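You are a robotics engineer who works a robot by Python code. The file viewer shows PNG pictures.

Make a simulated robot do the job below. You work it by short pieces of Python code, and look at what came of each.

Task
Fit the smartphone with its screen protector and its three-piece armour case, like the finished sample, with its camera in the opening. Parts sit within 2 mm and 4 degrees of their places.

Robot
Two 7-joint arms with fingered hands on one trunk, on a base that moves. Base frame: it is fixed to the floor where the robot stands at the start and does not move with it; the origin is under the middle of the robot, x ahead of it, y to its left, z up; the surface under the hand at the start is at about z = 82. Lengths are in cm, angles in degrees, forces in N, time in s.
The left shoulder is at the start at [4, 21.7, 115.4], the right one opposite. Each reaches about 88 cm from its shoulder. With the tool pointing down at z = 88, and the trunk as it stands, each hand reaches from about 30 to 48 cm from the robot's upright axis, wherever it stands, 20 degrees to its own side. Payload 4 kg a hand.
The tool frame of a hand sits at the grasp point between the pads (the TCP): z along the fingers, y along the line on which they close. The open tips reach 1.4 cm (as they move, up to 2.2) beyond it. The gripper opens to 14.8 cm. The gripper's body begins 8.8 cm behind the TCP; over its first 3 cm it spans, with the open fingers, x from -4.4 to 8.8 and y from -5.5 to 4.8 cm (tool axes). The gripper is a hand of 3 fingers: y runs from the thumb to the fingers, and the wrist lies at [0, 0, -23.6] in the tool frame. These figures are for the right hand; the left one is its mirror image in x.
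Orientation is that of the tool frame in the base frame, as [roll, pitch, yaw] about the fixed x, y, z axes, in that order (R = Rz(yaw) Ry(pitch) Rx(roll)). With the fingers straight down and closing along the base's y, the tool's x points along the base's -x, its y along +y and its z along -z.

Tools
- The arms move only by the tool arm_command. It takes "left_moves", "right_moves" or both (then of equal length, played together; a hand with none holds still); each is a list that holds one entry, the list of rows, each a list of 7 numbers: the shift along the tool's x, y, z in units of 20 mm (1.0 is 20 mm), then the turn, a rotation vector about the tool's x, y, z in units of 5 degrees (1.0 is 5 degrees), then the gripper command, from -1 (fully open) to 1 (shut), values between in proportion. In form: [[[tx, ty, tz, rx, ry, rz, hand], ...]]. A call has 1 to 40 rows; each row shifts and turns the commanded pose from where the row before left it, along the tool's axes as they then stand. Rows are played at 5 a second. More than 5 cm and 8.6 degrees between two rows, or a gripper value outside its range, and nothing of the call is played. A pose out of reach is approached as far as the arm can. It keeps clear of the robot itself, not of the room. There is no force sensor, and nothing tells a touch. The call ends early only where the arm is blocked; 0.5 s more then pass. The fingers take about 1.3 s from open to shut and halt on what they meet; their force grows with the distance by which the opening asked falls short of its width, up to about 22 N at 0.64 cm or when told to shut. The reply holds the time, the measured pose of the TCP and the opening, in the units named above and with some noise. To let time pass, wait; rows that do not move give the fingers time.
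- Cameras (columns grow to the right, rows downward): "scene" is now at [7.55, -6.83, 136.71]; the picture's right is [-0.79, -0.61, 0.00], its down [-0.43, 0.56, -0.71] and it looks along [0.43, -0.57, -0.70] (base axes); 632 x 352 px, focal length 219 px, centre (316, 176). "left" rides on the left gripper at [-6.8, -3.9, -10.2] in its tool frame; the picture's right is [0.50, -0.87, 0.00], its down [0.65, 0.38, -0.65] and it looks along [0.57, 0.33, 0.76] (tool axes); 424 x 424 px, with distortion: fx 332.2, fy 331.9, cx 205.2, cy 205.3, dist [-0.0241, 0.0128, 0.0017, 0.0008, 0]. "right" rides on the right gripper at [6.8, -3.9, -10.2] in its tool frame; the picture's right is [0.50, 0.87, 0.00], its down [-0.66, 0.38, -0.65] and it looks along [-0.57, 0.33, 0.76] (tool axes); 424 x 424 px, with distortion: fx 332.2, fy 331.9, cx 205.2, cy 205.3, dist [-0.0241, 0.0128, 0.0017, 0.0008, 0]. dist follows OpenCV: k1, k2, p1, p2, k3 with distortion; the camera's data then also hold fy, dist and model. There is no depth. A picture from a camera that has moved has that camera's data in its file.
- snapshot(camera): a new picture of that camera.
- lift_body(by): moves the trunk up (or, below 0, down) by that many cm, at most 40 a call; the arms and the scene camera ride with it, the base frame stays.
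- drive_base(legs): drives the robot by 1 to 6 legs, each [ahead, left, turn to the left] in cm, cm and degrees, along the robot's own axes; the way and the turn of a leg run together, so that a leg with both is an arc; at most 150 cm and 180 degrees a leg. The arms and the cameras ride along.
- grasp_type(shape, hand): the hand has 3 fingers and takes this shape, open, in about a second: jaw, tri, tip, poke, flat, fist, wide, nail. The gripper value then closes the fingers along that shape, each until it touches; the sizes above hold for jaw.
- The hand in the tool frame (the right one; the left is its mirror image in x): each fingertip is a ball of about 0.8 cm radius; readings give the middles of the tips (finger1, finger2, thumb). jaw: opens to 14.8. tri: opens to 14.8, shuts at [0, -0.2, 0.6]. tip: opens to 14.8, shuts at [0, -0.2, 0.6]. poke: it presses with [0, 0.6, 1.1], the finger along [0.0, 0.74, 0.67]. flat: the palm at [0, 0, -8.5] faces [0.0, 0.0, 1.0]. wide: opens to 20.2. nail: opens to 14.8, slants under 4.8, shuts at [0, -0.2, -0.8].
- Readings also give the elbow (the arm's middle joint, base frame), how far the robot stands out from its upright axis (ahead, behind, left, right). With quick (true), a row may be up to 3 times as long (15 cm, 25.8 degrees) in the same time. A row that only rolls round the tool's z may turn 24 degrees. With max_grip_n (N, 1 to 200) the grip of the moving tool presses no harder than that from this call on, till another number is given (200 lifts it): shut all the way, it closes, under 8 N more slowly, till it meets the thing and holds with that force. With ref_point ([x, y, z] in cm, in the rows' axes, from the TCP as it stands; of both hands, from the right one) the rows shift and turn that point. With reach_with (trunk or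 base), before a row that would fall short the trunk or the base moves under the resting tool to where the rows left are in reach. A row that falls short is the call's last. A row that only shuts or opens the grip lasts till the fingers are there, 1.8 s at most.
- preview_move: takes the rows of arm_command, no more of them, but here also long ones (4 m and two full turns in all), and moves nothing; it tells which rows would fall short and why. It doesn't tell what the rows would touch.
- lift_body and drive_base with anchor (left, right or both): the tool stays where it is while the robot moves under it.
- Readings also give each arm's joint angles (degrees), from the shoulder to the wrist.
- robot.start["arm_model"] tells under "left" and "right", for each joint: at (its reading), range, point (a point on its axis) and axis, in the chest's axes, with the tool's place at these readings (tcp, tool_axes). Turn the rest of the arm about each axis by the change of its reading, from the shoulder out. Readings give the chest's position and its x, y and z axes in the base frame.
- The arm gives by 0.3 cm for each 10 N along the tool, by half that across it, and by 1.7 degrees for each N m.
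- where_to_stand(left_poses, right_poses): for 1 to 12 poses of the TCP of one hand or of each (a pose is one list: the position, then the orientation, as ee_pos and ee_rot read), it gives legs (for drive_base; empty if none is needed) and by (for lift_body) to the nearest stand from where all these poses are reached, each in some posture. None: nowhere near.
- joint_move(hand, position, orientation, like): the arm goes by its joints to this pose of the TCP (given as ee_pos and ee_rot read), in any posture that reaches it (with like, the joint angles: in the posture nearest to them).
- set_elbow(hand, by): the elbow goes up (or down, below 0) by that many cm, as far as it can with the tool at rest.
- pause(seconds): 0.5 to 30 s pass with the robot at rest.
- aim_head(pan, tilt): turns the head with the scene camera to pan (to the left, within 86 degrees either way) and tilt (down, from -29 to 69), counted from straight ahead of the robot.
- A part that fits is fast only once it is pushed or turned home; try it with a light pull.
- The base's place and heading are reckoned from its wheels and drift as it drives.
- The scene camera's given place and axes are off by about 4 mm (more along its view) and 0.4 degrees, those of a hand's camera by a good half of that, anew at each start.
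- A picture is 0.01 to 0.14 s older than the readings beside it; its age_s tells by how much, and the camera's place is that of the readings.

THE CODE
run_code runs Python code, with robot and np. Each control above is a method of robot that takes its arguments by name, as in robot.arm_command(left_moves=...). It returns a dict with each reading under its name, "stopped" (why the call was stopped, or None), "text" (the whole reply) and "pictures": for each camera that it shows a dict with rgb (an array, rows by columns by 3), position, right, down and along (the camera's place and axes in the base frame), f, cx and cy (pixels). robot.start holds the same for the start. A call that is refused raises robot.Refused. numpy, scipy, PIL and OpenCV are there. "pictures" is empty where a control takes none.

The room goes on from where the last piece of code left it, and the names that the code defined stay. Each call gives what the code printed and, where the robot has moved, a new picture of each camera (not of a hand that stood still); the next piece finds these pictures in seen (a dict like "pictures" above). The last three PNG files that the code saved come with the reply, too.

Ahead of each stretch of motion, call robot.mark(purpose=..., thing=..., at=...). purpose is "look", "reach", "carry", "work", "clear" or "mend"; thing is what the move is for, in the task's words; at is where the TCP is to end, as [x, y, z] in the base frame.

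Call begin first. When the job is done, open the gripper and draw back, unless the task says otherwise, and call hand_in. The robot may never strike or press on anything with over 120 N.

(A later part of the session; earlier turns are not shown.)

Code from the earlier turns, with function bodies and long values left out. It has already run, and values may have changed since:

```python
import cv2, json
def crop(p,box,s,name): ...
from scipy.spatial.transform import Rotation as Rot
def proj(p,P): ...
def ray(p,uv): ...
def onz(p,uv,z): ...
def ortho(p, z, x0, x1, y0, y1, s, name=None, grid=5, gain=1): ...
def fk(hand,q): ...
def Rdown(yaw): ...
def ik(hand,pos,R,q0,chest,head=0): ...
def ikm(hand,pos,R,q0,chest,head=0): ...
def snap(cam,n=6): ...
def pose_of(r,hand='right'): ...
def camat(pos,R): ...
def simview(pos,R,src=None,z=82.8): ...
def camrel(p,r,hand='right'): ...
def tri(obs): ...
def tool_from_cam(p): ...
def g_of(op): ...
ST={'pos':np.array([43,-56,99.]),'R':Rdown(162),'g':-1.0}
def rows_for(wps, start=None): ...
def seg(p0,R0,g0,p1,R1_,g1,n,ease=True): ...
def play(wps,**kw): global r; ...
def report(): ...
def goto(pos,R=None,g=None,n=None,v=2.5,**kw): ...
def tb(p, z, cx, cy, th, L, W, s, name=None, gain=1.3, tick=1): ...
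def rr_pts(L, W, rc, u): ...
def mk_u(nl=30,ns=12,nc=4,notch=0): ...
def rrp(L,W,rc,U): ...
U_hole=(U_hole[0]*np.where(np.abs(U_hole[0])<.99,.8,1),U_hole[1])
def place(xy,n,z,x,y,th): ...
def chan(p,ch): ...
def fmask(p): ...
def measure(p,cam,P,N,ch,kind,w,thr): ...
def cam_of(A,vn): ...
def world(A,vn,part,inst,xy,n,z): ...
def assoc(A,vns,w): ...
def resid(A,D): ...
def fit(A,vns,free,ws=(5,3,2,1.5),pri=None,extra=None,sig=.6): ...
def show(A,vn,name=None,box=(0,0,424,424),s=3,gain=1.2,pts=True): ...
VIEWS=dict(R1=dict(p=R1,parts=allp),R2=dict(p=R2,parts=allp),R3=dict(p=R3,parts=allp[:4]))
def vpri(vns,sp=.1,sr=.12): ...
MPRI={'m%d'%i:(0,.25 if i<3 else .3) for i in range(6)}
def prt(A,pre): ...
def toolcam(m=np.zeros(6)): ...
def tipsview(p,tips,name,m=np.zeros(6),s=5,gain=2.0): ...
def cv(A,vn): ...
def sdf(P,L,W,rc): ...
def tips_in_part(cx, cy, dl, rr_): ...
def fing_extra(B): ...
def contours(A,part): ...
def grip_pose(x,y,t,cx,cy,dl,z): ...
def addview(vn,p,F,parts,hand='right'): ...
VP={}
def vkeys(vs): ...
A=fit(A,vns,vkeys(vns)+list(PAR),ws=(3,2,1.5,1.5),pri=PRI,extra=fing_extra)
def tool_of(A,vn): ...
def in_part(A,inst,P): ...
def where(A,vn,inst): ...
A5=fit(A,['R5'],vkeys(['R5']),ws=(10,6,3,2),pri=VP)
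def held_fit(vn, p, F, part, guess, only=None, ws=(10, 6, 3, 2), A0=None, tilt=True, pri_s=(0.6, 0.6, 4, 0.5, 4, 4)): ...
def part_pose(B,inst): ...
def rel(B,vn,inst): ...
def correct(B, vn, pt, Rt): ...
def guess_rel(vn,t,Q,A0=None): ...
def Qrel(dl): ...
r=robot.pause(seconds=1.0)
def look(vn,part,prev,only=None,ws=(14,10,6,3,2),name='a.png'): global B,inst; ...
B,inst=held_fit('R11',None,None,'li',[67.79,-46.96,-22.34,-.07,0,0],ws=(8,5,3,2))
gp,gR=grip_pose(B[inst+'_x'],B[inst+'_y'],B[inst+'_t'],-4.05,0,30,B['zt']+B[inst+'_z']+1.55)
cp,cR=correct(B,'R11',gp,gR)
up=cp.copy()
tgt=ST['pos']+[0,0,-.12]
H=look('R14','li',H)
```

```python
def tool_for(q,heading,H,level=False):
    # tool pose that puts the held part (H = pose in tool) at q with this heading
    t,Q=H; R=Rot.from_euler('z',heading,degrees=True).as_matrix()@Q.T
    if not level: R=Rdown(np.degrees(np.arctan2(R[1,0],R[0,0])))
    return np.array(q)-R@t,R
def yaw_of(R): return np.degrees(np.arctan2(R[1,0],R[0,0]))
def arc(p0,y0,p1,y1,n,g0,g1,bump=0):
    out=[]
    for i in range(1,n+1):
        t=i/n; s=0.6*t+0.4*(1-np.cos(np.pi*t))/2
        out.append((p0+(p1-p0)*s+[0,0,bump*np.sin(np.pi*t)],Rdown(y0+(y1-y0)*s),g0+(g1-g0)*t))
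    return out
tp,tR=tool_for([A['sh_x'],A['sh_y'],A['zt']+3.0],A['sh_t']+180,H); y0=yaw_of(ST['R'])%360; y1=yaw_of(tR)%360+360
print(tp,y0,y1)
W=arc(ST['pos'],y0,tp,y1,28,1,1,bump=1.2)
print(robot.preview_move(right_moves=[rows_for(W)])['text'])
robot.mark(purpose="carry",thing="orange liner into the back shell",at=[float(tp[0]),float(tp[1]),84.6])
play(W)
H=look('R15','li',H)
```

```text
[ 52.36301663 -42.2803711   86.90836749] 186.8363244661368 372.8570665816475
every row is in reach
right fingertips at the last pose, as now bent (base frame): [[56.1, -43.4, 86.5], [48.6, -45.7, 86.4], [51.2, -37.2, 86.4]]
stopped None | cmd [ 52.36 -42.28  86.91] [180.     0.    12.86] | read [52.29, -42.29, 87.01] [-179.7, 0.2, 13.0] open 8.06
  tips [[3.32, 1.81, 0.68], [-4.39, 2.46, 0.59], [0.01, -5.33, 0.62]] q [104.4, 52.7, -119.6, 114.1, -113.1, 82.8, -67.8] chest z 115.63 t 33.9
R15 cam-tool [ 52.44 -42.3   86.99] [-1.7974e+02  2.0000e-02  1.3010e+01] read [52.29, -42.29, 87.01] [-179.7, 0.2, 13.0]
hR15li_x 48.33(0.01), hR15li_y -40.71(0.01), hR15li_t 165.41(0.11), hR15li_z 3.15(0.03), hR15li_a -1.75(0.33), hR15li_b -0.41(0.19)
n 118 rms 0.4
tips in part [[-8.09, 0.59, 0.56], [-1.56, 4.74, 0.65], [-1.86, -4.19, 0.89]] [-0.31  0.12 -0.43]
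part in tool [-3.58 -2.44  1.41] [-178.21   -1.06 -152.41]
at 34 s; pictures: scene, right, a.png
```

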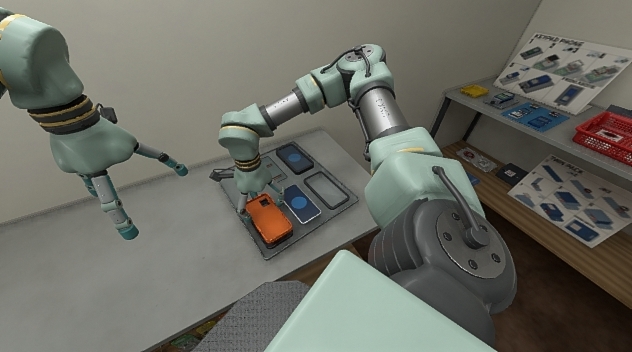

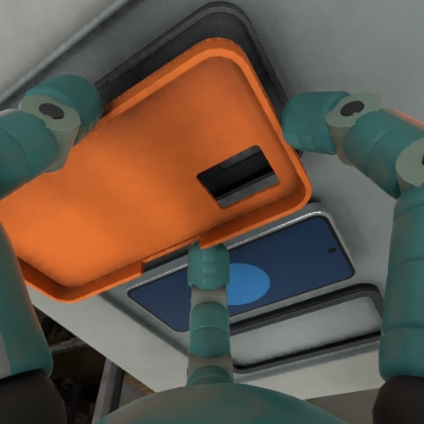

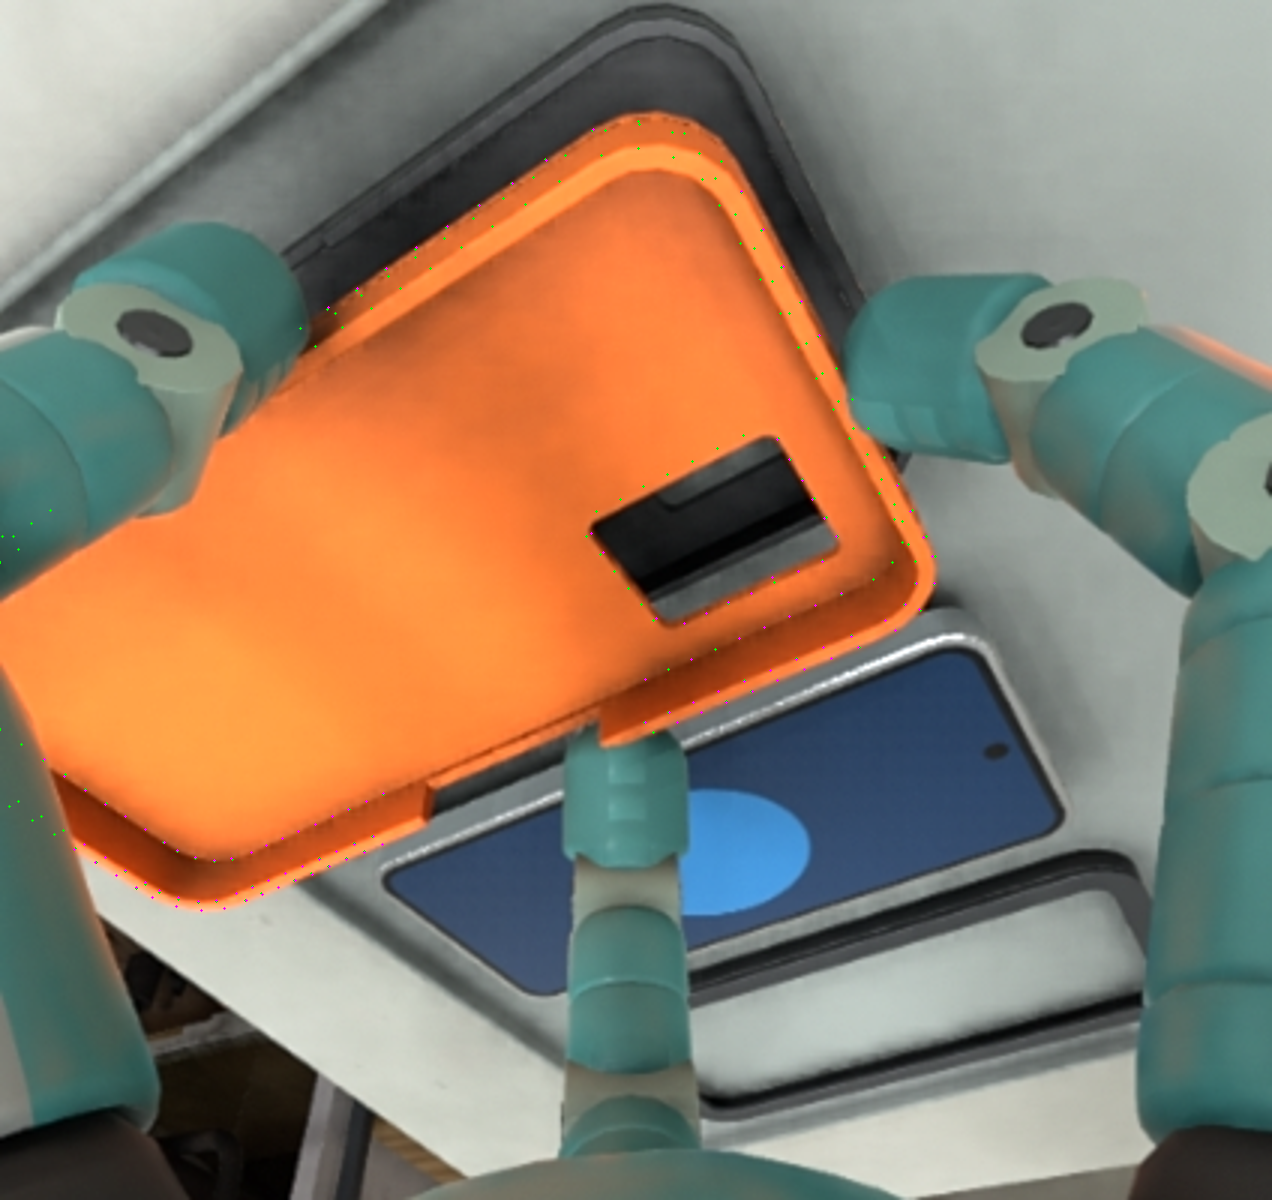

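```python
_c=np.linspace(0,2*np.pi,40,endpoint=False); U_circ=(np.zeros((40,2)),np.stack([np.cos(_c),np.sin(_c)],1))
U_full=mk_u(40,18,5); U_notch=mk_u(40,18,5,notch=.34)
def contours(A,part):
    g=lambda k:A[part+'_'+k]; out=[]
    def add(name,L,W,rc,U,z,ch,kind,vis,thr,off=(0,0)):
        xy,n=rrp(L,W,rc,U); out.append((name,xy+off,n,z,ch,kind,vis,thr))
    if part=='li':
        add('to',g('L'),g('W'),g('r'),U_notch,g('h'),'RB','fall',-1,8)
        add('tn',g('L'),g('W'),g('r'),U_notch,g('h'),'R','fall',2,4)
        add('bo',g('L'),g('W'),g('r'),U_full,0,'RB','fall',2,5)
        add('ti',g('L')-2*g('w'),g('W')-2*g('w'),g('r')-g('w'),U_notch,g('h'),'R','rise',-2,6)
        add('fl',g('L')-2*g('w'),g('W')-2*g('w'),g('r')-g('w'),U_notch,g('f'),'R','fall',-2,6)
        add('ho',g('hl'),g('hw'),0,U_hole,g('f'),'RB','rise',1,8,(g('hx'),g('hy')))
        add('hf',g('hl'),g('hw'),0,U_hole,g('f'),'R','rise',-2,6,(g('hx'),g('hy')))
    if part=='ph':
        add('sc',g('Ls'),g('Ws'),g('rs'),U_full,g('h'),'R','rise',0,6)
        add('ci',2*g('c'),2*g('c'),g('c'),U_circ,g('h'),'B','fall',0,8,(g('cx'),0))
        add('to',g('L'),g('W'),g('r'),U_full,g('h'),'R','fall',-1,6)
    if part=='pr': add('ri',g('L'),g('W'),g('r'),U_full,g('h'),'Y','dark',0,3)
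    if part=='sh':
        add('ho',g('hl'),g('hw'),0,U_hole,g('f'),'Y','fall',1,5,(g('hx'),g('hy')))
        add('hb',g('hl'),g('hw'),0,U_hole,0,'Y','fall',-1,5,(g('hx'),g('hy')))
        add('to',g('L'),g('W'),g('r'),U_notch,g('h'),'Y','fall',2,2)
        add('bo',g('L'),g('W'),g('r'),U_notch,0,'Y','rise',2,3)
        add('ti',g('L')-2*g('w'),g('W')-2*g('w'),g('r')-g('w'),U_notch,g('h'),'Y','rise',0,2)
        add('fl',g('L')-2*g('w'),g('W')-2*g('w'),g('r')-g('w'),U_notch,g('f'),'Y','fall',-2,3)
    if part=='fr':
        add('to',g('L'),g('W'),g('r'),U_full,g('h'),'Y','rise',-1,4)
        add('tn',g('L'),g('W'),g('r'),U_full,g('h'),'Y','fall',2,3)
        add('bo',g('L'),g('W'),g('r'),U_full,0,'Y','rise',2,4)
        add('ti',g('Li'),g('Wi'),g('ri'),U_full,g('h'),'Y','fall',1,4)
    return out
A.update(ph_L=14.55,ph_W=6.99,ph_r=.9,ph_Ls=14.2,ph_Ws=6.62,ph_rs=.72,ph_c=2.35,ph_cx=0.,fr_Wi=6.7,fr_Li=14.25,fr_L=15.85,fr_x=42.65)
# liner shape from the close views
lv=['R4','R5','R8','R12','R13','R14','R15']; Bl=dict(A); ks=[]
g0={'R4':None,'R5':None,'R8':[67.51,-46.72,-20.18,-.14,0,0],'R12':[68.01,-46.96,-23.11,-.14,0,0],'R13':[68.03,-47.17,-21.68,-.11,0,0],'R14':[68.2,-47.28,-21.55,2.91,0,.6]}
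g0['R4']=[A['li_x'],A['li_y'],A['li_t'],0,0,0]; g0['R5']=[A['li_x']+.03,A['li_y'],A['li_t'],-.08,0,0]
g0['R15']=guess_rel('R15',np.array([-3.7,-2.28,1.45]),Rot.from_euler('xyz',[179.7,-.2,-151.8],degrees=True).as_matrix())
for vn in lv:
    Bl,i_=held_fit(vn,None,None,'li',g0[vn],ws=(4,3,2),A0=Bl); VIEWS[vn]['parts']=[('li',i_)]; ks+=[i_+'_'+k for k in 'xytzab']
shp=['li_'+k for k in ('L','r','h','w','f','hx','hy','hl','hw')]
Bl=fit(Bl,lv,ks+shp,ws=(3,2,1.5)); prt(Bl,'li')
print([(e[0],e[4],len(x),round(float(np.mean(x)),2),round(float(np.std(x)),2)) for e,x in zip(Bl['_D'],resid(Bl,Bl['_D'])) if e[0] in('R12','R15')])
for k in shp: A[k]=Bl[k]
for vn in lv:
    t,Q=rel(Bl,vn,'h'+vn+'li'); print(vn,t.round(2),Rot.from_matrix(Q).as_euler('xyz',degrees=True).round(2))
H=rel(Bl,'R15','hR15li')
show(Bl,'R15','a.png',(0,0,424,330),3,gain=1.3)
g=(np.clip(VIEWS['R15']['p']['rgb']/110.,0,1)**.8*255).astype(np.uint8); crop(g,(80,0,320,220),5,'b.png')
```

```text
hR4li_x 67.01(0.01), hR4li_y -46.45(0.00), hR4li_t -15.11(0.05), hR4li_z 0.00(0.01), hR4li_a 0.11(0.13), hR4li_b 0.00(0.10)
n 210 rms 0.13
hR5li_x 67.02(0.01), hR5li_y -46.42(0.00), hR5li_t -15.20(0.04), hR5li_z -0.07(0.01), hR5li_a 0.11(0.11), hR5li_b -0.05(0.08)
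n 209 rms 0.17
hR8li_x 67.50(0.01), hR8li_y -46.72(0.00), hR8li_t -20.19(0.04), hR8li_z -0.14(0.01), hR8li_a 0.15(0.10), hR8li_b -0.09(0.09)
n 211 rms 0.2
hR12li_x 68.02(0.01), hR12li_y -46.96(0.01), hR12li_t -23.11(0.08), hR12li_z -0.14(0.01), hR12li_a 0.14(0.14), hR12li_b -0.04(0.13)
n 195 rms 0.23
hR13li_x 68.04(0.01), hR13li_y -47.17(0.01), hR13li_t -21.68(0.07), hR13li_z -0.12(0.02), hR13li_a 0.15(0.16), hR13li_b 0.02(0.12)
n 190 rms 0.24
hR14li_x 68.20(0.01), hR14li_y -47.28(0.01), hR14li_t -21.59(0.07), hR14li_z 2.90(0.02), hR14li_a 0.02(0.16), hR14li_b 0.54(0.12)
n 186 rms 0.26
hR15li_x 48.26(0.01), hR15li_y -40.86(0.01), hR15li_t 164.74(0.07), hR15li_z 3.09(0.02), hR15li_a 0.63(0.18), hR15li_b -0.22(0.11)
n 183 rms 0.29
li_x 67.01(0.00), li_y -46.44(0.00), li_t -15.13(0.00), li_L 15.21(0.02), li_W 7.65(0.00), li_r 1.19(0.01), li_h 1.17(0.02), li_w 0.25(0.00), li_f 0.24(0.02), li_hx -4.98(0.01), li_hy 1.67(0.00), li_hl 2.97(0.01), li_hw 2.37(0.01)
[('R12', 'to', 44, -0.01, 0.13), ('R12', 'tn', 17, -0.01, 0.08), ('R12', 'bo', 18, 0.04, 0.12), ('R12', 'ti', 43, -0.01, 0.16), ('R12', 'fl', 45, -0.01, 0.09), ('R12', 'ho', 13, -0.09, 0.09), ('R12', 'hf', 13, 0.02, 0.15), ('R15', 'to', 40, -0.11, 0.11), ('R15', 'tn', 16, 0.04, 0.13), ('R15', 'bo', 17, -0.06, 0.1), ('R15', 'ti', 41, 0.11, 0.11), ('R15', 'fl', 43, -0.01, 0.12), ('R15', 'ho', 13, 0.21, 0.12), ('R15', 'hf', 11, 0.44, 0.37)]
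R4 [-2.09 -1.41  4.13] [-179.93    0.24 -177.5 ]
R5 [-2.33 -1.64  1.66] [-179.92    0.22 -177.39]
R8 [-2.78 -1.81  1.66] [-179.87    0.21 -172.46]
R12 [-3.5  -2.05  1.64] [-179.8     0.36 -150.09]
R13 [-3.6  -2.19  1.53] [-179.89    0.29 -151.58]
R14 [-3.63 -2.24  1.49] [ 1.7981e+02 -1.4000e-01 -1.5171e+02]
R15 [-3.68 -2.31  1.5 ] [ 179.58   -0.26 -151.72]
at 34 s; pictures: a.png, b.png
```

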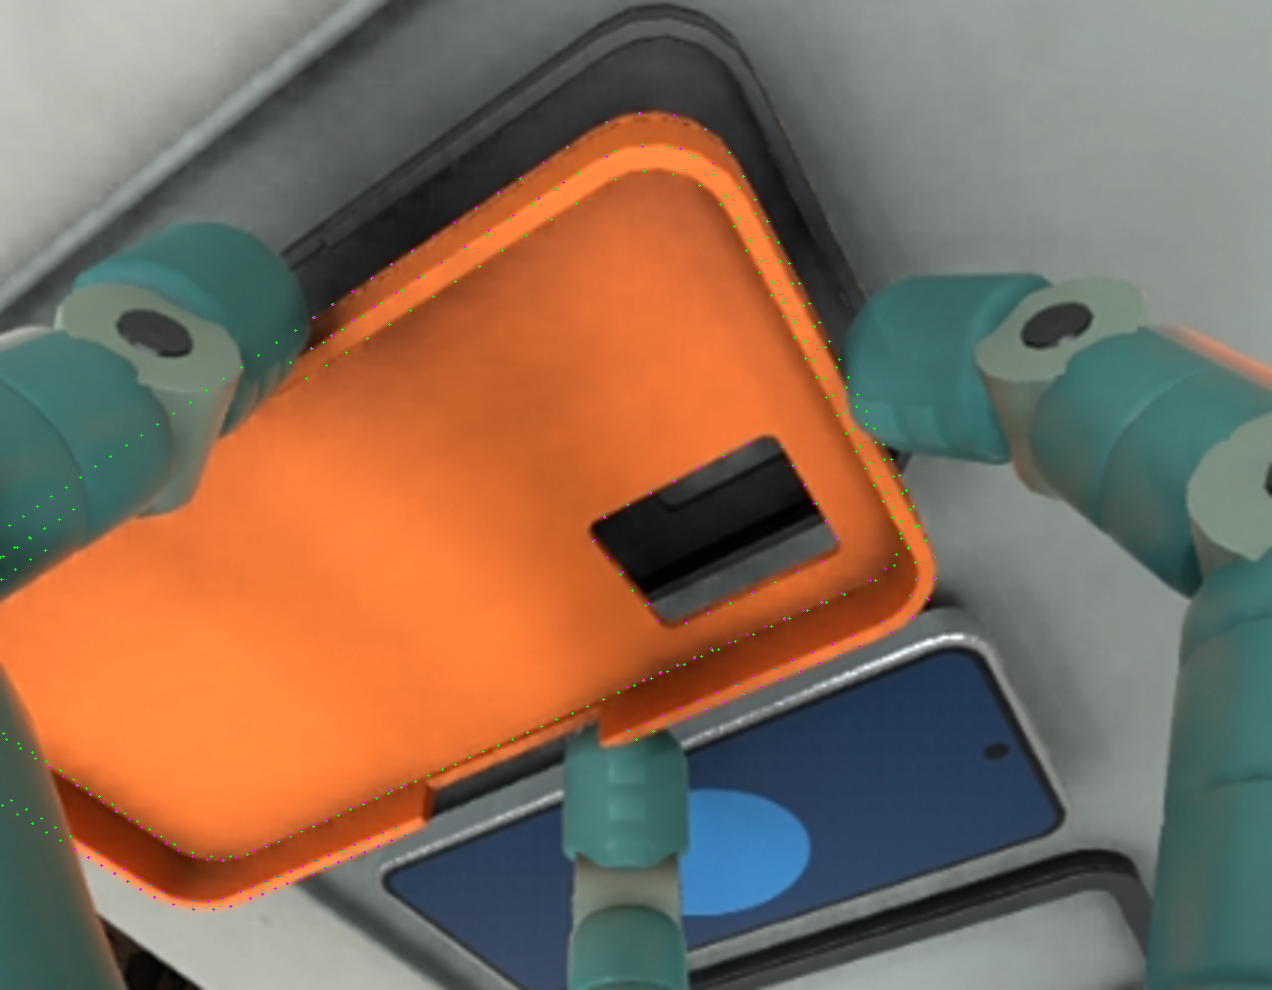

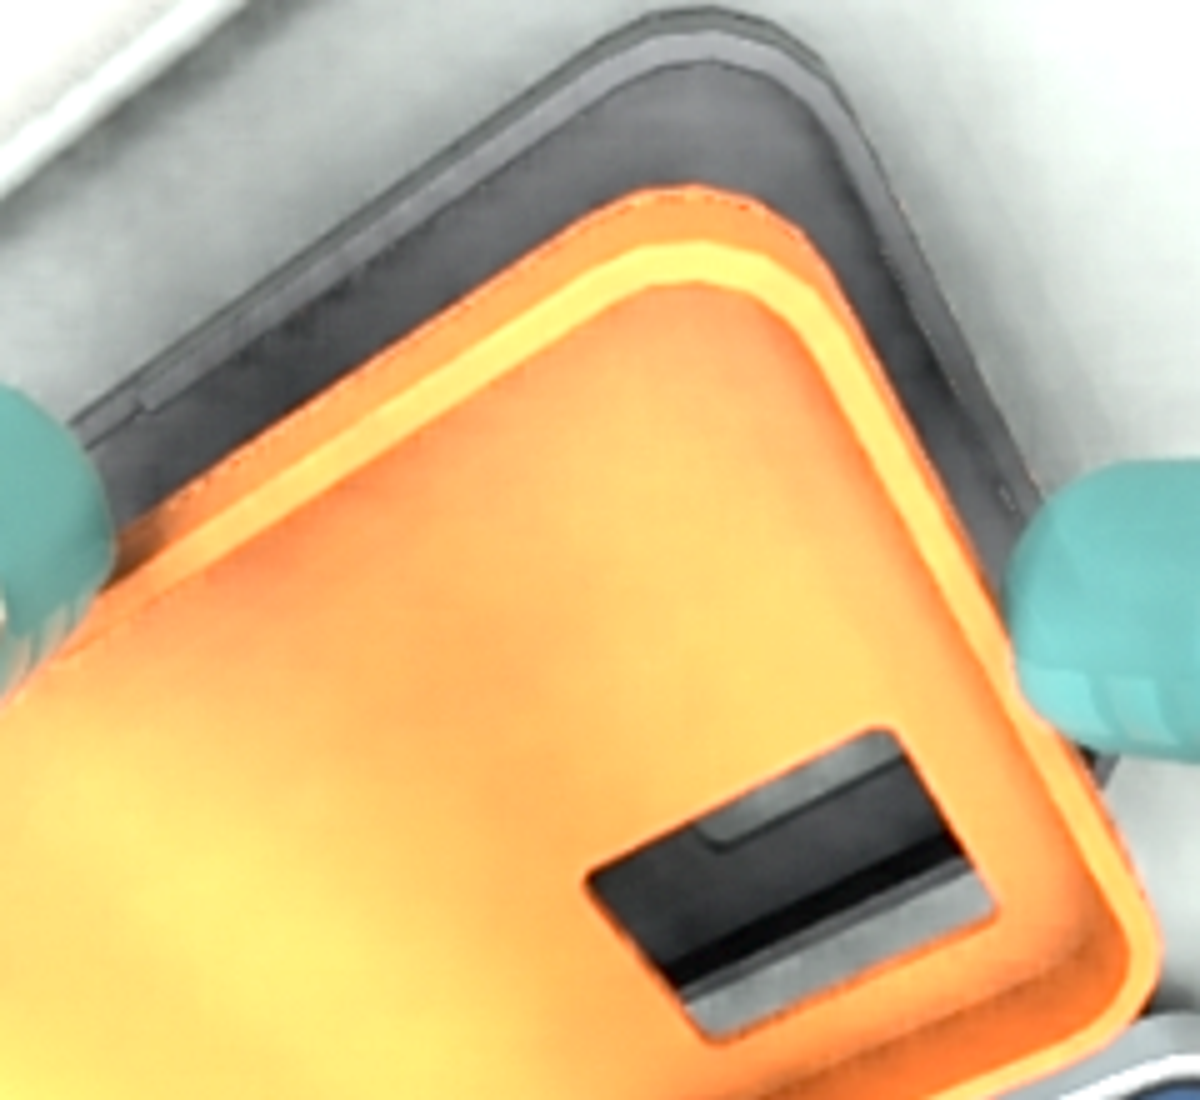

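```python
def omask(p,k=7):
    a=p['rgb'].astype(float); return cv2.dilate(((a[...,0]-a[...,2])>25).astype(np.uint8),np.ones((k,k),np.uint8))>0
def polymask(cam,P,k=7):
    m=np.zeros((424,424),np.uint8); uv=proj(cam,P); uv=uv[uv[:,0]>-5000]
    cv2.fillConvexPoly(m,cv2.convexHull(np.round(uv).astype(np.int32)),1); return cv2.dilate(m,np.ones((k,k),np.uint8))>0
def assoc(A,vns,w):
    D=[]
    for vn in vns:
        V=VIEWS[vn]; cam=cam_of(A,vn)
        for ent in V['parts']:
            part,inst=ent[:2]; only=ent[2] if len(ent)>2 else None
            for ci,(name,xy,n,z,ch,kind,vis,thr) in enumerate(contours(A,part)):
                if only and name not in only: continue
                P,N=world(A,vn,part,inst,xy,n,z); q,nn,ok=measure(V['p'],cam,P,N,ch,kind,w,thr)
                v=cam['position']-P; f=(v*N).sum(1)/v[:,2]
                if vis==1: ok&=f>0
                if vis==-1: ok&=f<0
                if vis==2: ok&=f>.15
                if vis==-2: ok&=f<-.3
                m=V.get('hide',{}).get(part)
                if m is not None:
                    iu=np.clip(proj(cam,P).astype(int),0,423); ok&=~m[iu[:,1],iu[:,0]]
                if ok.any(): D.append((vn,part,inst,ci,name,q,nn,ok))
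    return D
om=omask(VIEWS['R15']['p'])
VIEWS['R15']['parts']=[('sh','sh'),('ph','ph'),('fr','fr')]; VIEWS['R15']['hide']={k:om for k in ('sh','ph','fr')}
VIEWS['R4']['parts']=[('li','li')]; VIEWS['R5']['parts']=[('li','li')]
for v in ('R1','R2','R3'): VIEWS[v]['parts']=[('li','li',('ho','fl')),('ph','ph'),('pr','pr'),('sh','sh',('ho','hb','bo','fl')),('fr','fr')]
VIEWS['R3']['parts'][3]=('sh','sh')
vns=['R1','R2','R3','R4','R5','R15']
for k in vkeys(['R5']): A[k]=A5[k]
for k in vkeys(['R15']): A[k]=VP[k][0]
A=fit(A,['R15'],vkeys(['R15']),ws=(6,4,3),pri=VP)
allk=[k for k in A if k[:3] in ('li_','ph_','pr_','sh_','fr_') and k not in shp+['li_W']]+['zt']+['m%d'%i for i in range(6)]
PRI={**{k:(A[k],.3) for k in allk if k[3:] not in ('x','y','t') and k!='zt'},**MPRI,**VP}
A=fit(A,vns,vkeys(vns)+allk,ws=(4,3,2,1.5,1.5),pri=PRI,extra=fing_extra)
for pre in ('zt','li','ph','pr','sh','fr','m','R'): prt(A,pre)
print([(e[0],e[1],e[4],len(x),round(float(np.mean(x)),2),round(float(np.std(x)),2)) for e,x in zip(A['_D'],resid(A,A['_D'])) if e[0] in('R3','R15')])
show(A,'R15','a.png',(60,0,424,400),3,gain=2)
```

```text
zt 82.43(0.25)
li_x 67.11(0.04), li_y -46.43(0.04), li_t -15.14(0.17), li_L 15.21(0.00), li_W 7.65(0.00), li_r 1.19(0.00), li_h 1.17(0.00), li_w 0.25(0.00), li_f 0.24(0.00), li_hx -4.98(0.00), li_hy 1.67(0.00), li_hl 2.97(0.00), li_hw 2.37(0.00)
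ph_x 45.65(0.05), ph_y -51.11(0.04), ph_t -15.33(0.16), ph_L 14.63(0.03), ph_W 7.01(0.02), ph_r 0.97(0.04), ph_h 1.49(0.01), ph_Ls 14.22(0.02), ph_Ws 6.63(0.01), ph_rs 0.73(0.03), ph_c 2.35(0.01), ph_cx -0.20(0.01)
pr_x 63.90(0.07), pr_y -56.14(0.04), pr_t -15.33(0.16), pr_L 14.27(0.03), pr_W 6.75(0.02), pr_r 0.79(0.04), pr_h 0.76(0.05)
sh_x 48.44(0.05), sh_y -40.88(0.04), sh_t -15.32(0.17), sh_L 15.81(0.04), sh_W 8.25(0.02), sh_r 1.48(0.03), sh_h 0.81(0.02), sh_f 0.25(0.02), sh_w 0.21(0.01), sh_hx 5.00(0.02), sh_hy -1.70(0.01), sh_hl 3.17(0.02), sh_hw 2.59(0.02)
fr_x 42.84(0.08), fr_y -61.35(0.06), fr_t -15.39(0.18), fr_L 15.88(0.11), fr_W 8.31(0.02), fr_r 1.55(0.05), fr_h 0.66(0.01), fr_Li 14.29(0.11), fr_Wi 6.65(0.04), fr_ri 0.64(0.11)
m0 -0.32(0.04), m1 -0.03(0.03), m2 -0.01(0.25), m3 -0.24(0.06), m4 -0.07(0.05), m5 0.20(0.15)
R1_0 -0.06(0.04), R1_1 -0.04(0.05), R1_2 -0.05(0.05), R1_3 -0.02(0.06), R1_4 0.03(0.06), R1_5 -0.05(0.05), R2_0 0.13(0.04), R2_1 -0.08(0.04), R2_2 0.13(0.04), R2_3 -0.07(0.06), R2_4 -0.14(0.06), R2_5 0.07(0.05), R3_0 -0.02(0.04), R3_1 0.10(0.04), R3_2 -0.10(0.04), R3_3 -0.00(0.06), R3_4 -0.06(0.06), R3_5 -0.03(0.05), R4_0 0.10(0.04), R4_1 -0.04(0.04), R4_2 -0.04(0.04), R4_3 -0.08(0.07), R4_4 0.04(0.07), R4_5 -0.09(0.06), R5_0 -0.08(0.04), R5_1 0.03(0.04), R5_2 0.09(0.04), R5_3 -0.08(0.07), R5_4 -0.03(0.06), R5_5 0.05(0.06), R15_0 -0.07(0.06), R15_1 0.02(0.05), R15_2 -0.02(0.04), R15_3 0.05(0.07), R15_4 0.03(0.06), R15_5 -0.11(0.06)
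[('R3', 'li', 'fl', 33, 0.01, 0.09), ('R3', 'li', 'ho', 13, -0.12, 0.07), ('R3', 'ph', 'sc', 40, -0.23, 0.19), ('R3', 'ph', 'to', 40, 0.75, 0.33), ('R3', 'pr', 'ri', 136, -0.06, 0.18), ('R3', 'sh', 'ho', 13, 0.05, 0.14), ('R3', 'sh', 'hb', 13, -0.04, 0.05), ('R3', 'sh', 'to', 15, 0.48, 0.07), ('R3', 'sh', 'bo', 15, -0.19, 0.05), ('R3', 'sh', 'ti', 49, -0.13, 0.17), ('R3', 'sh', 'fl', 34, -0.01, 0.07), ('R15', 'sh', 'hb', 5, 0.01, 0.06), ('R15', 'sh', 'to', 3, 1.11, 0.05), ('R15', 'sh', 'bo', 1, -0.01, 0.0), ('R15', 'sh', 'ti', 39, 0.17, 0.4), ('R15', 'sh', 'fl', 10, 0.23, 0.08), ('R15', 'ph', 'sc', 106, -0.06, 0.17), ('R15', 'ph', 'ci', 21, -0.01, 0.09), ('R15', 'ph', 'to', 19, -0.34, 0.32), ('R15', 'fr', 'to', 43, 0.1, 0.09), ('R15', 'fr', 'tn', 37, 0.16, 0.1), ('R15', 'fr', 'bo', 37, 0.1, 0.09), ('R15', 'fr', 'ti', 47, -0.04, 0.09)]
at 34 s; pictures: a.png
```

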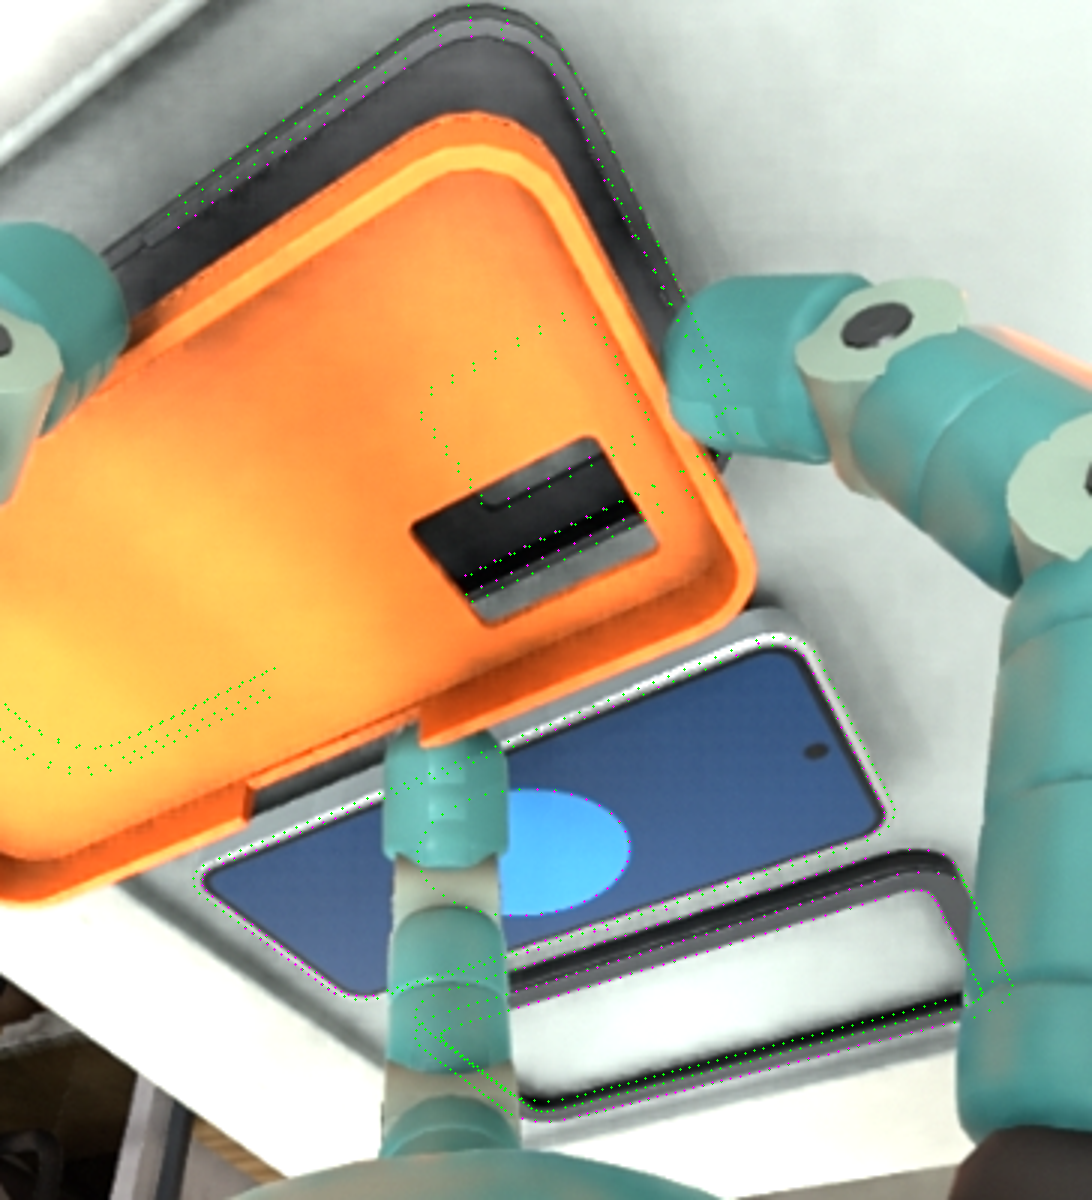

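```python
def offs(B,inst,tinst,flip=0):
    q,Q=part_pose(B,inst); d=in_part(B,tinst,q)[0]; dt=(B[inst+'_t']+flip-B[tinst+'_t']+90)%180-90
    Qt=Rot.from_euler('z',B[tinst+'_t'],degrees=True).as_matrix(); n=Qt.T@Q[:,2]
    print('held in target frame',d.round(3),'dyaw %.2f'%dt,'| rise along X %.2f, along Y %.2f deg'%(-np.degrees(n[0]),-np.degrees(n[1]))); return d,dt
def measure_pair(vn,part,H,static,only=None,ws=(4,3,2,1.5),name='a.png',hide=None,gain=1.6,A0=None,wst=(5,3,2,1.5),tilt=4):
    global B,inst
    B=dict(A0 or A)
    if vn not in VIEWS: addview(vn,snap('right',8),r,[])
    V=VIEWS[vn]
    for k in vkeys([vn]): B.setdefault(k,VP[k][0])
    V['hide']={}
    B,inst=held_fit(vn,None,None,part,guess_rel(vn,*H,A0=B),ws=ws,only=only,A0=B,pri_s=(.6,.6,4,.5,tilt,tilt)); H=rel(B,vn,inst); Dh=B['_D']
    m=hide(B,vn,inst) if hide else omask(V['p'])
    V['hide']={e[0]:m for e in static}; V['parts']=list(static)
    B=fit(B,[vn],vkeys([vn]),ws=wst,pri=VP); prt(B,vn+'_')
    print([(e[1],e[4],len(x),round(float(np.mean(x)),2),round(float(np.std(x)),2)) for e,x in zip(B['_D'],resid(B,B['_D']))])
    for k,v in zip('xytzab',guess_rel(vn,*H,A0=B)): B[inst+'_'+k]=v
    V['parts']=list(static)+[(part,inst)+((only,) if only else ())]; B['_D']=B['_D']+Dh
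    print('part in tool',H[0].round(2),Rot.from_matrix(H[1]).as_euler('xyz',degrees=True).round(2))
    if name: show(B,vn,name,(0,0,424,400),3,gain=gain)
    return H
def cmd_for(B,vn,inst,tinst,want,dyaw=0):
    # shift and turn the commanded pose so that the held part comes to 'want' (target frame)
    q,Q=part_pose(B,inst); p,R=tool_of(B,vn); t=np.radians(B[tinst+'_t'])
    goal=np.array([B[tinst+'_x']+want[0]*np.cos(t)-want[1]*np.sin(t),B[tinst+'_y']+want[0]*np.sin(t)+want[1]*np.cos(t),B['zt']+want[2]])
    dt=dyaw-((B[inst+'_t']-B[tinst+'_t']+90)%180-90); Z=Rot.from_euler('z',dt,degrees=True).as_matrix()
    return ST['pos']+(goal+Z@(p-q)-p),Z@ST['R']
st=[('sh','sh'),('ph','ph',('sc','ci')),('fr','fr')]
H=measure_pair('R15','li',H,st,name=None); offs(B,inst,'sh')
cp,cR=cmd_for(B,'R15',inst,'sh',(0,0,1.15))
goto(cp,cR,n=5)
H=measure_pair('R16','li',H,st); offs(B,inst,'sh')
```

```text
hR15li_x 48.16(0.01), hR15li_y -40.89(0.01), hR15li_t 164.65(0.08), hR15li_z 3.06(0.02), hR15li_a 0.74(0.18), hR15li_b -0.26(0.11)
n 181 rms 0.2
R15_0 -0.07(0.01), R15_1 0.01(0.01), R15_2 -0.02(0.02), R15_3 0.06(0.03), R15_4 0.04(0.04), R15_5 -0.11(0.03)
[('sh', 'hb', 5, 0.02, 0.06), ('sh', 'to', 3, 1.08, 0.03), ('sh', 'bo', 1, -0.01, 0.0), ('sh', 'ti', 39, 0.16, 0.41), ('sh', 'fl', 10, 0.22, 0.08), ('ph', 'sc', 106, -0.05, 0.16), ('ph', 'ci', 21, -0.01, 0.11), ('fr', 'to', 43, 0.1, 0.1), ('fr', 'tn', 37, 0.17, 0.1), ('fr', 'bo', 37, 0.1, 0.1), ('fr', 'ti', 47, -0.03, 0.09)]
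part in tool [-3.78 -2.27  1.49] [ 179.48   -0.23 -151.74]
held in target frame [-0.271 -0.085  3.064] dyaw -0.04 | rise along X 0.04, along Y 0.79 deg
stopped None | cmd [ 52.65 -42.27  84.99] [180.    0.   12.9] | read [52.77, -42.29, 85.13] [-179.7, 0.2, 12.9] open 8.06
  tips [[3.32, 1.81, 0.68], [-4.39, 2.46, 0.59], [0.01, -5.33, 0.62]] q [101.7, 52.1, -119.7, 112.8, -114.2, 80.8, -66.9] chest z 115.62 t 35.2
R16 cam-tool [ 52.61 -42.21  85.12] [-1.7975e+02  1.6000e-01  1.2850e+01] read [52.77, -42.29, 85.13] [-179.7, 0.2, 12.9]
hR16li_x 48.50(0.01), hR16li_y -40.88(0.01), hR16li_t 164.58(0.08), hR16li_z 1.22(0.02), hR16li_a 0.60(0.18), hR16li_b -0.08(0.11)
n 181 rms 0.16
R16_0 -0.00(0.02), R16_1 -0.07(0.01), R16_2 0.01(0.02), R16_3 0.14(0.03), R16_4 0.04(0.04), R16_5 0.14(0.05)
[('sh', 'hb', 9, 0.0, 0.13), ('sh', 'to', 11, 0.66, 0.18), ('sh', 'bo', 16, -0.28, 0.16), ('sh', 'ti', 18, 0.04, 0.38), ('ph', 'sc', 107, -0.08, 0.23), ('ph', 'ci', 22, 0.05, 0.1), ('fr', 'to', 28, 0.02, 0.08), ('fr', 'tn', 34, 0.14, 0.08), ('fr', 'bo', 35, -0.0, 0.09), ('fr', 'ti', 40, 0.04, 0.1)]
part in tool [-3.78 -2.26  1.5 ] [ 179.55   -0.21 -151.71]
held in target frame [-0.025 -0.027  1.223] dyaw 0.02 | rise along X -0.13, along Y 0.71 deg
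at 35 s; pictures: scene, right, a.png
```

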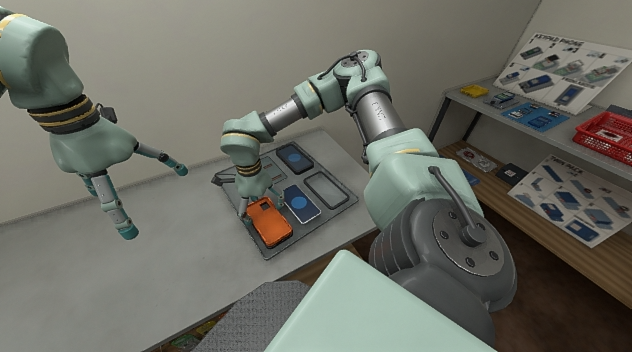

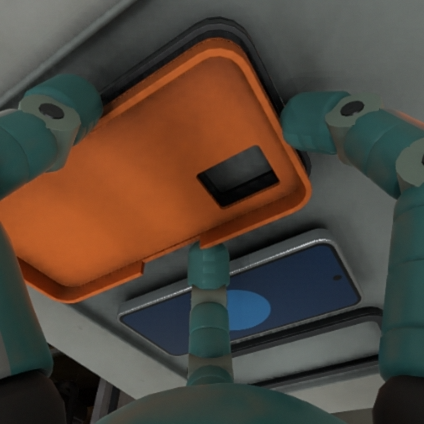

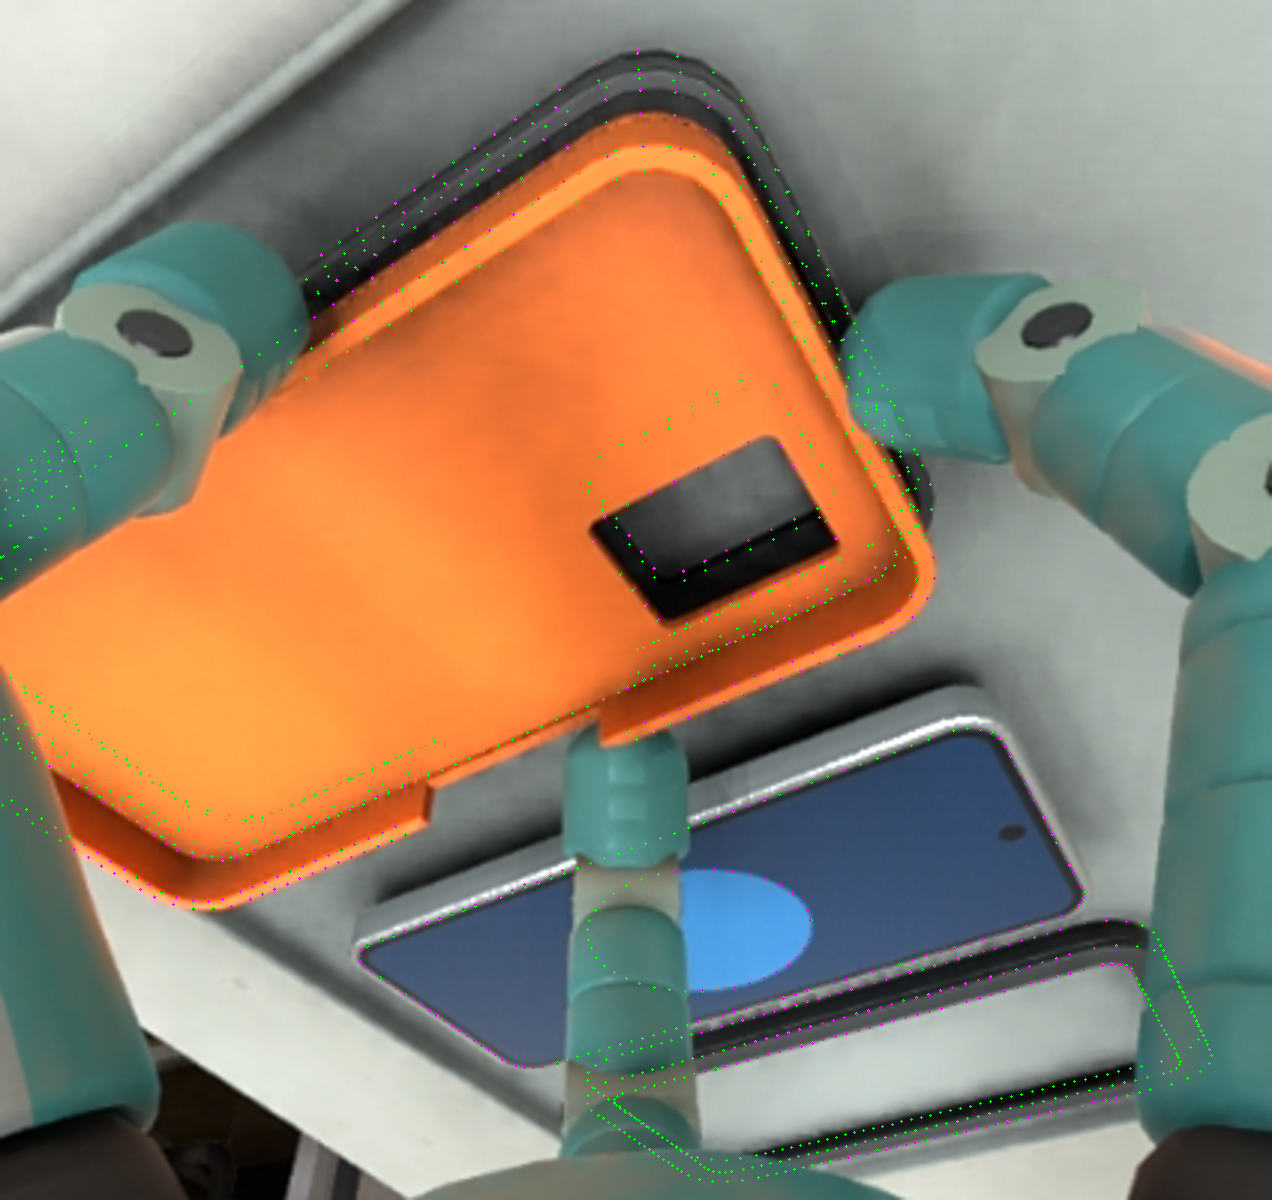

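```python
cp,cR=cmd_for(B,'R16',inst,'sh',(0,0,0.55))
goto(cp,cR,n=4)
H=measure_pair('R17','li',H,st); offs(B,inst,'sh')
```

```text
stopped None | cmd [ 52.68 -42.25  84.32] [180.     0.    12.87] | read [52.84, -42.36, 84.46] [-179.7, 0.2, 12.9] open 8.05
  tips [[3.29, 1.91, 0.59], [-4.39, 2.46, 0.59], [0.01, -5.33, 0.62]] q [100.8, 51.7, -119.7, 112.1, -114.5, 80.1, -66.6] chest z 115.63 t 36.2
R17 cam-tool [ 52.79 -42.19  84.56] [-1.7968e+02  1.2000e-01  1.2950e+01] read [52.84, -42.36, 84.46] [-179.7, 0.2, 12.9]
hR17li_x 48.60(0.01), hR17li_y -40.92(0.01), hR17li_t 164.20(0.08), hR17li_z 0.58(0.02), hR17li_a 0.27(0.19), hR17li_b 0.24(0.12)
n 180 rms 0.2
R17_0 -0.03(0.02), R17_1 -0.04(0.01), R17_2 -0.04(0.02), R17_3 0.06(0.03), R17_4 0.06(0.05), R17_5 -0.03(0.05)
[('sh', 'hb', 6, 0.27, 0.11), ('sh', 'to', 13, 0.59, 0.35), ('sh', 'bo', 15, -0.31, 0.37), ('ph', 'sc', 109, -0.04, 0.29), ('ph', 'ci', 21, -0.01, 0.17), ('fr', 'to', 24, 0.06, 0.09), ('fr', 'tn', 34, 0.18, 0.09), ('fr', 'bo', 35, -0.25, 0.2), ('fr', 'ti', 38, 0.12, 0.11)]
part in tool [-3.8  -2.25  1.52] [ 1.8000e+02  1.0000e-02 -1.5128e+02]
held in target frame [0.083 0.039 0.592] dyaw -0.48 | rise along X -0.34, along Y 0.26 deg
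at 36 s; pictures: scene, right, a.png
```

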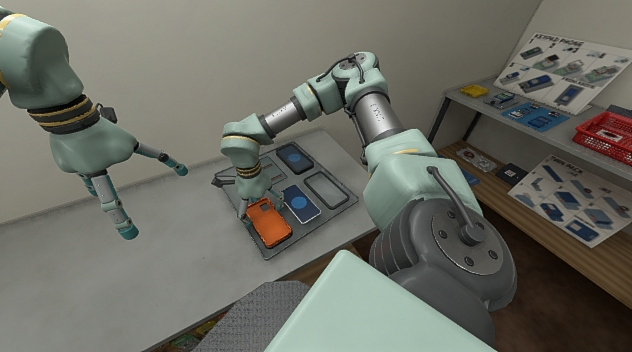

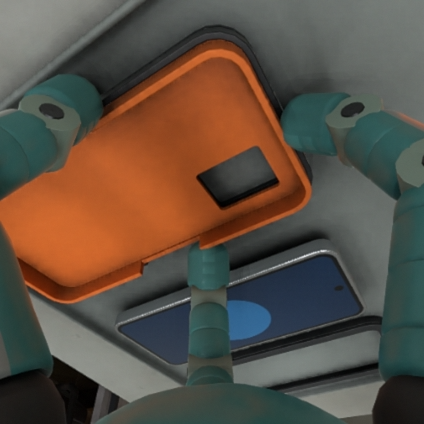

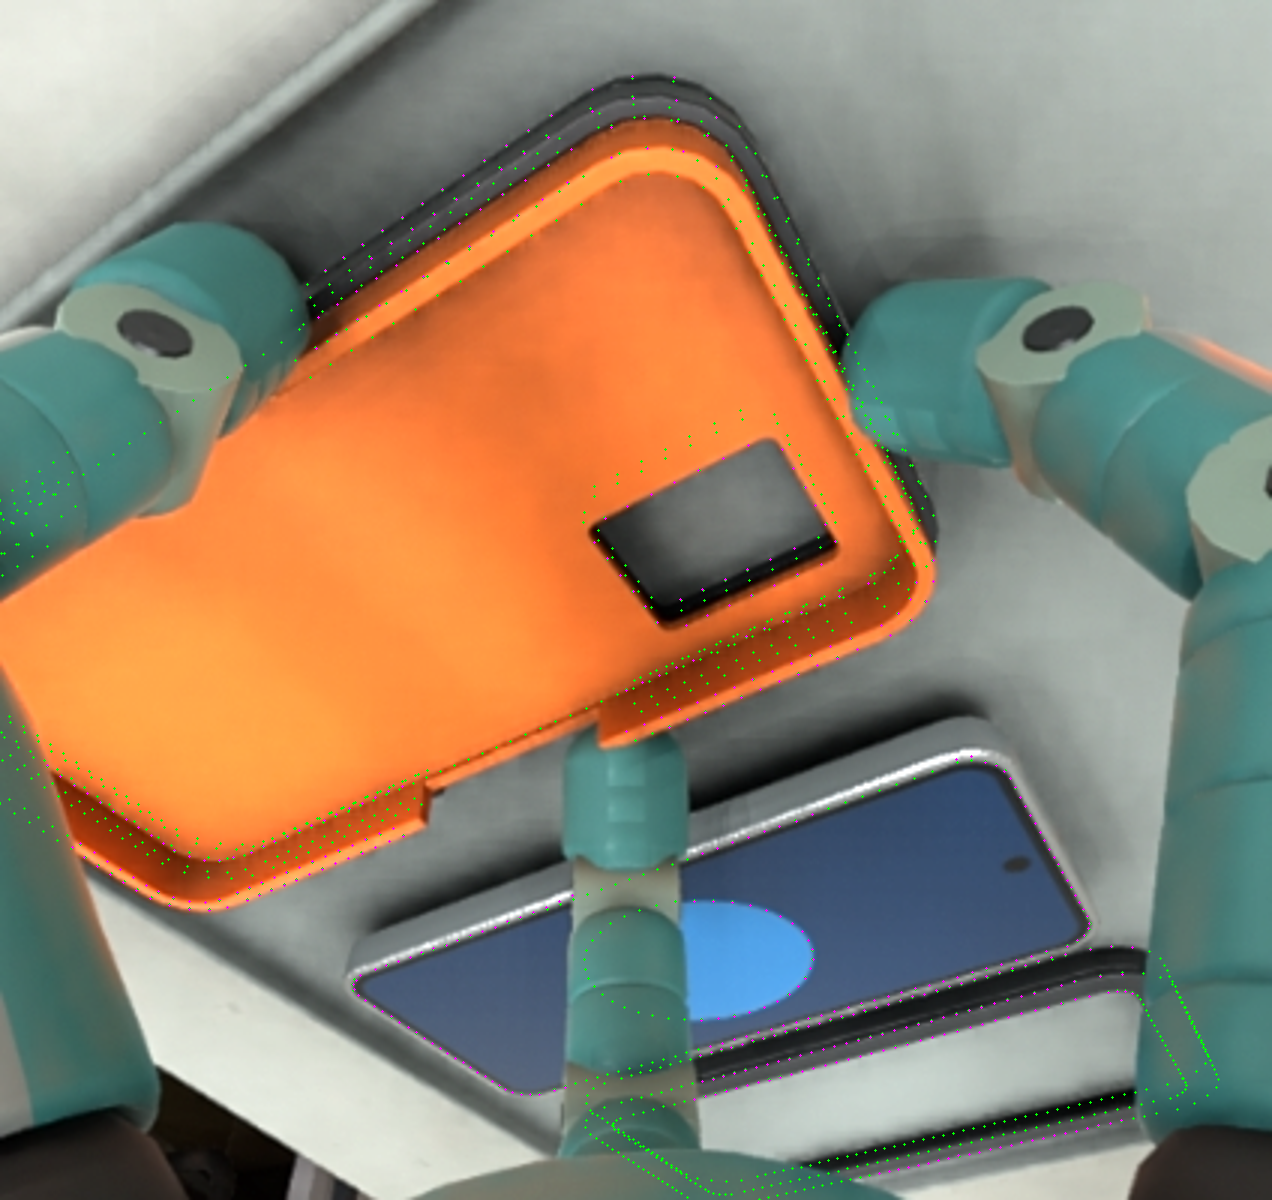

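```python
robot.mark(purpose="clear",thing="orange liner",at=[float(ST['pos'][0]),float(ST['pos'][1]),86.0])
p0=ST['pos'].copy(); g=g_of(10.2)
play([(p0,ST['R'],g),(p0,ST['R'],g)]+seg(p0,ST['R'],g,p0+[0,0,1.7],ST['R'],g,3))
def still(vn,part,guess,static,only=None,ws=(6,4,3,2,1.5),**kw):
    # a part that lies at about 'guess' (x,y,heading,z)
    if vn not in VIEWS: addview(vn,snap('right',8),r,[])
    Bx=dict(A)
    for k in vkeys([vn]): Bx.setdefault(k,VP[k][0])
    p,R=tool_of(Bx,vn); Hh=(R.T@(np.array([guess[0],guess[1],A['zt']+guess[3]])-p),R.T@Rot.from_euler('z',guess[2],degrees=True).as_matrix())
    return measure_pair(vn,part,Hh,static,only=only,ws=ws,**kw)
still('R18','li',(A['sh_x'],A['sh_y'],A['sh_t']+180,.3),st); offs(B,inst,'sh')
```

```text
stopped None | cmd [ 52.68 -42.25  86.02] [180.     0.    12.87] | read [52.85, -42.33, 86.2] [-179.7, 0.2, 12.9] open 9.97
  tips [[5.06, 2.92, 0.55], [-5.11, 2.91, 0.54], [-0.01, -5.93, 0.6]] q [103.0, 52.2, -119.3, 113.0, -113.5, 82.1, -67.8] chest z 115.63 t 38.5
R18 cam-tool [ 52.65 -42.19  86.13] [-1.7971e+02  5.0000e-02  1.2980e+01] read [52.85, -42.33, 86.2] [-179.7, 0.2, 12.9]
hR18li_x 48.54(0.01), hR18li_y -40.85(0.01), hR18li_t 164.23(0.09), hR18li_z 0.25(0.02), hR18li_a -0.04(0.16), hR18li_b 0.10(0.13)
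n 191 rms 0.15
R18_0 0.08(0.02), R18_1 -0.07(0.01), R18_2 -0.01(0.02), R18_3 0.06(0.04), R18_4 0.06(0.05), R18_5 0.03(0.05)
[('sh', 'to', 16, 0.15, 0.24), ('sh', 'bo', 15, -0.69, 0.24), ('ph', 'sc', 104, -0.02, 0.2), ('ph', 'ci', 20, -0.05, 0.09), ('fr', 'to', 40, 0.09, 0.09), ('fr', 'tn', 36, 0.17, 0.14), ('fr', 'bo', 37, 0.09, 0.14), ('fr', 'ti', 52, 0.06, 0.14)]
part in tool [-3.78 -2.3   3.5 ] [-1.7973e+02 -1.7000e-01 -1.5129e+02]
held in target frame [0.058 0.054 0.206] dyaw -0.37 | rise along X -0.09, along Y 0.00 deg
at 38 s; pictures: scene, right, a.png
```

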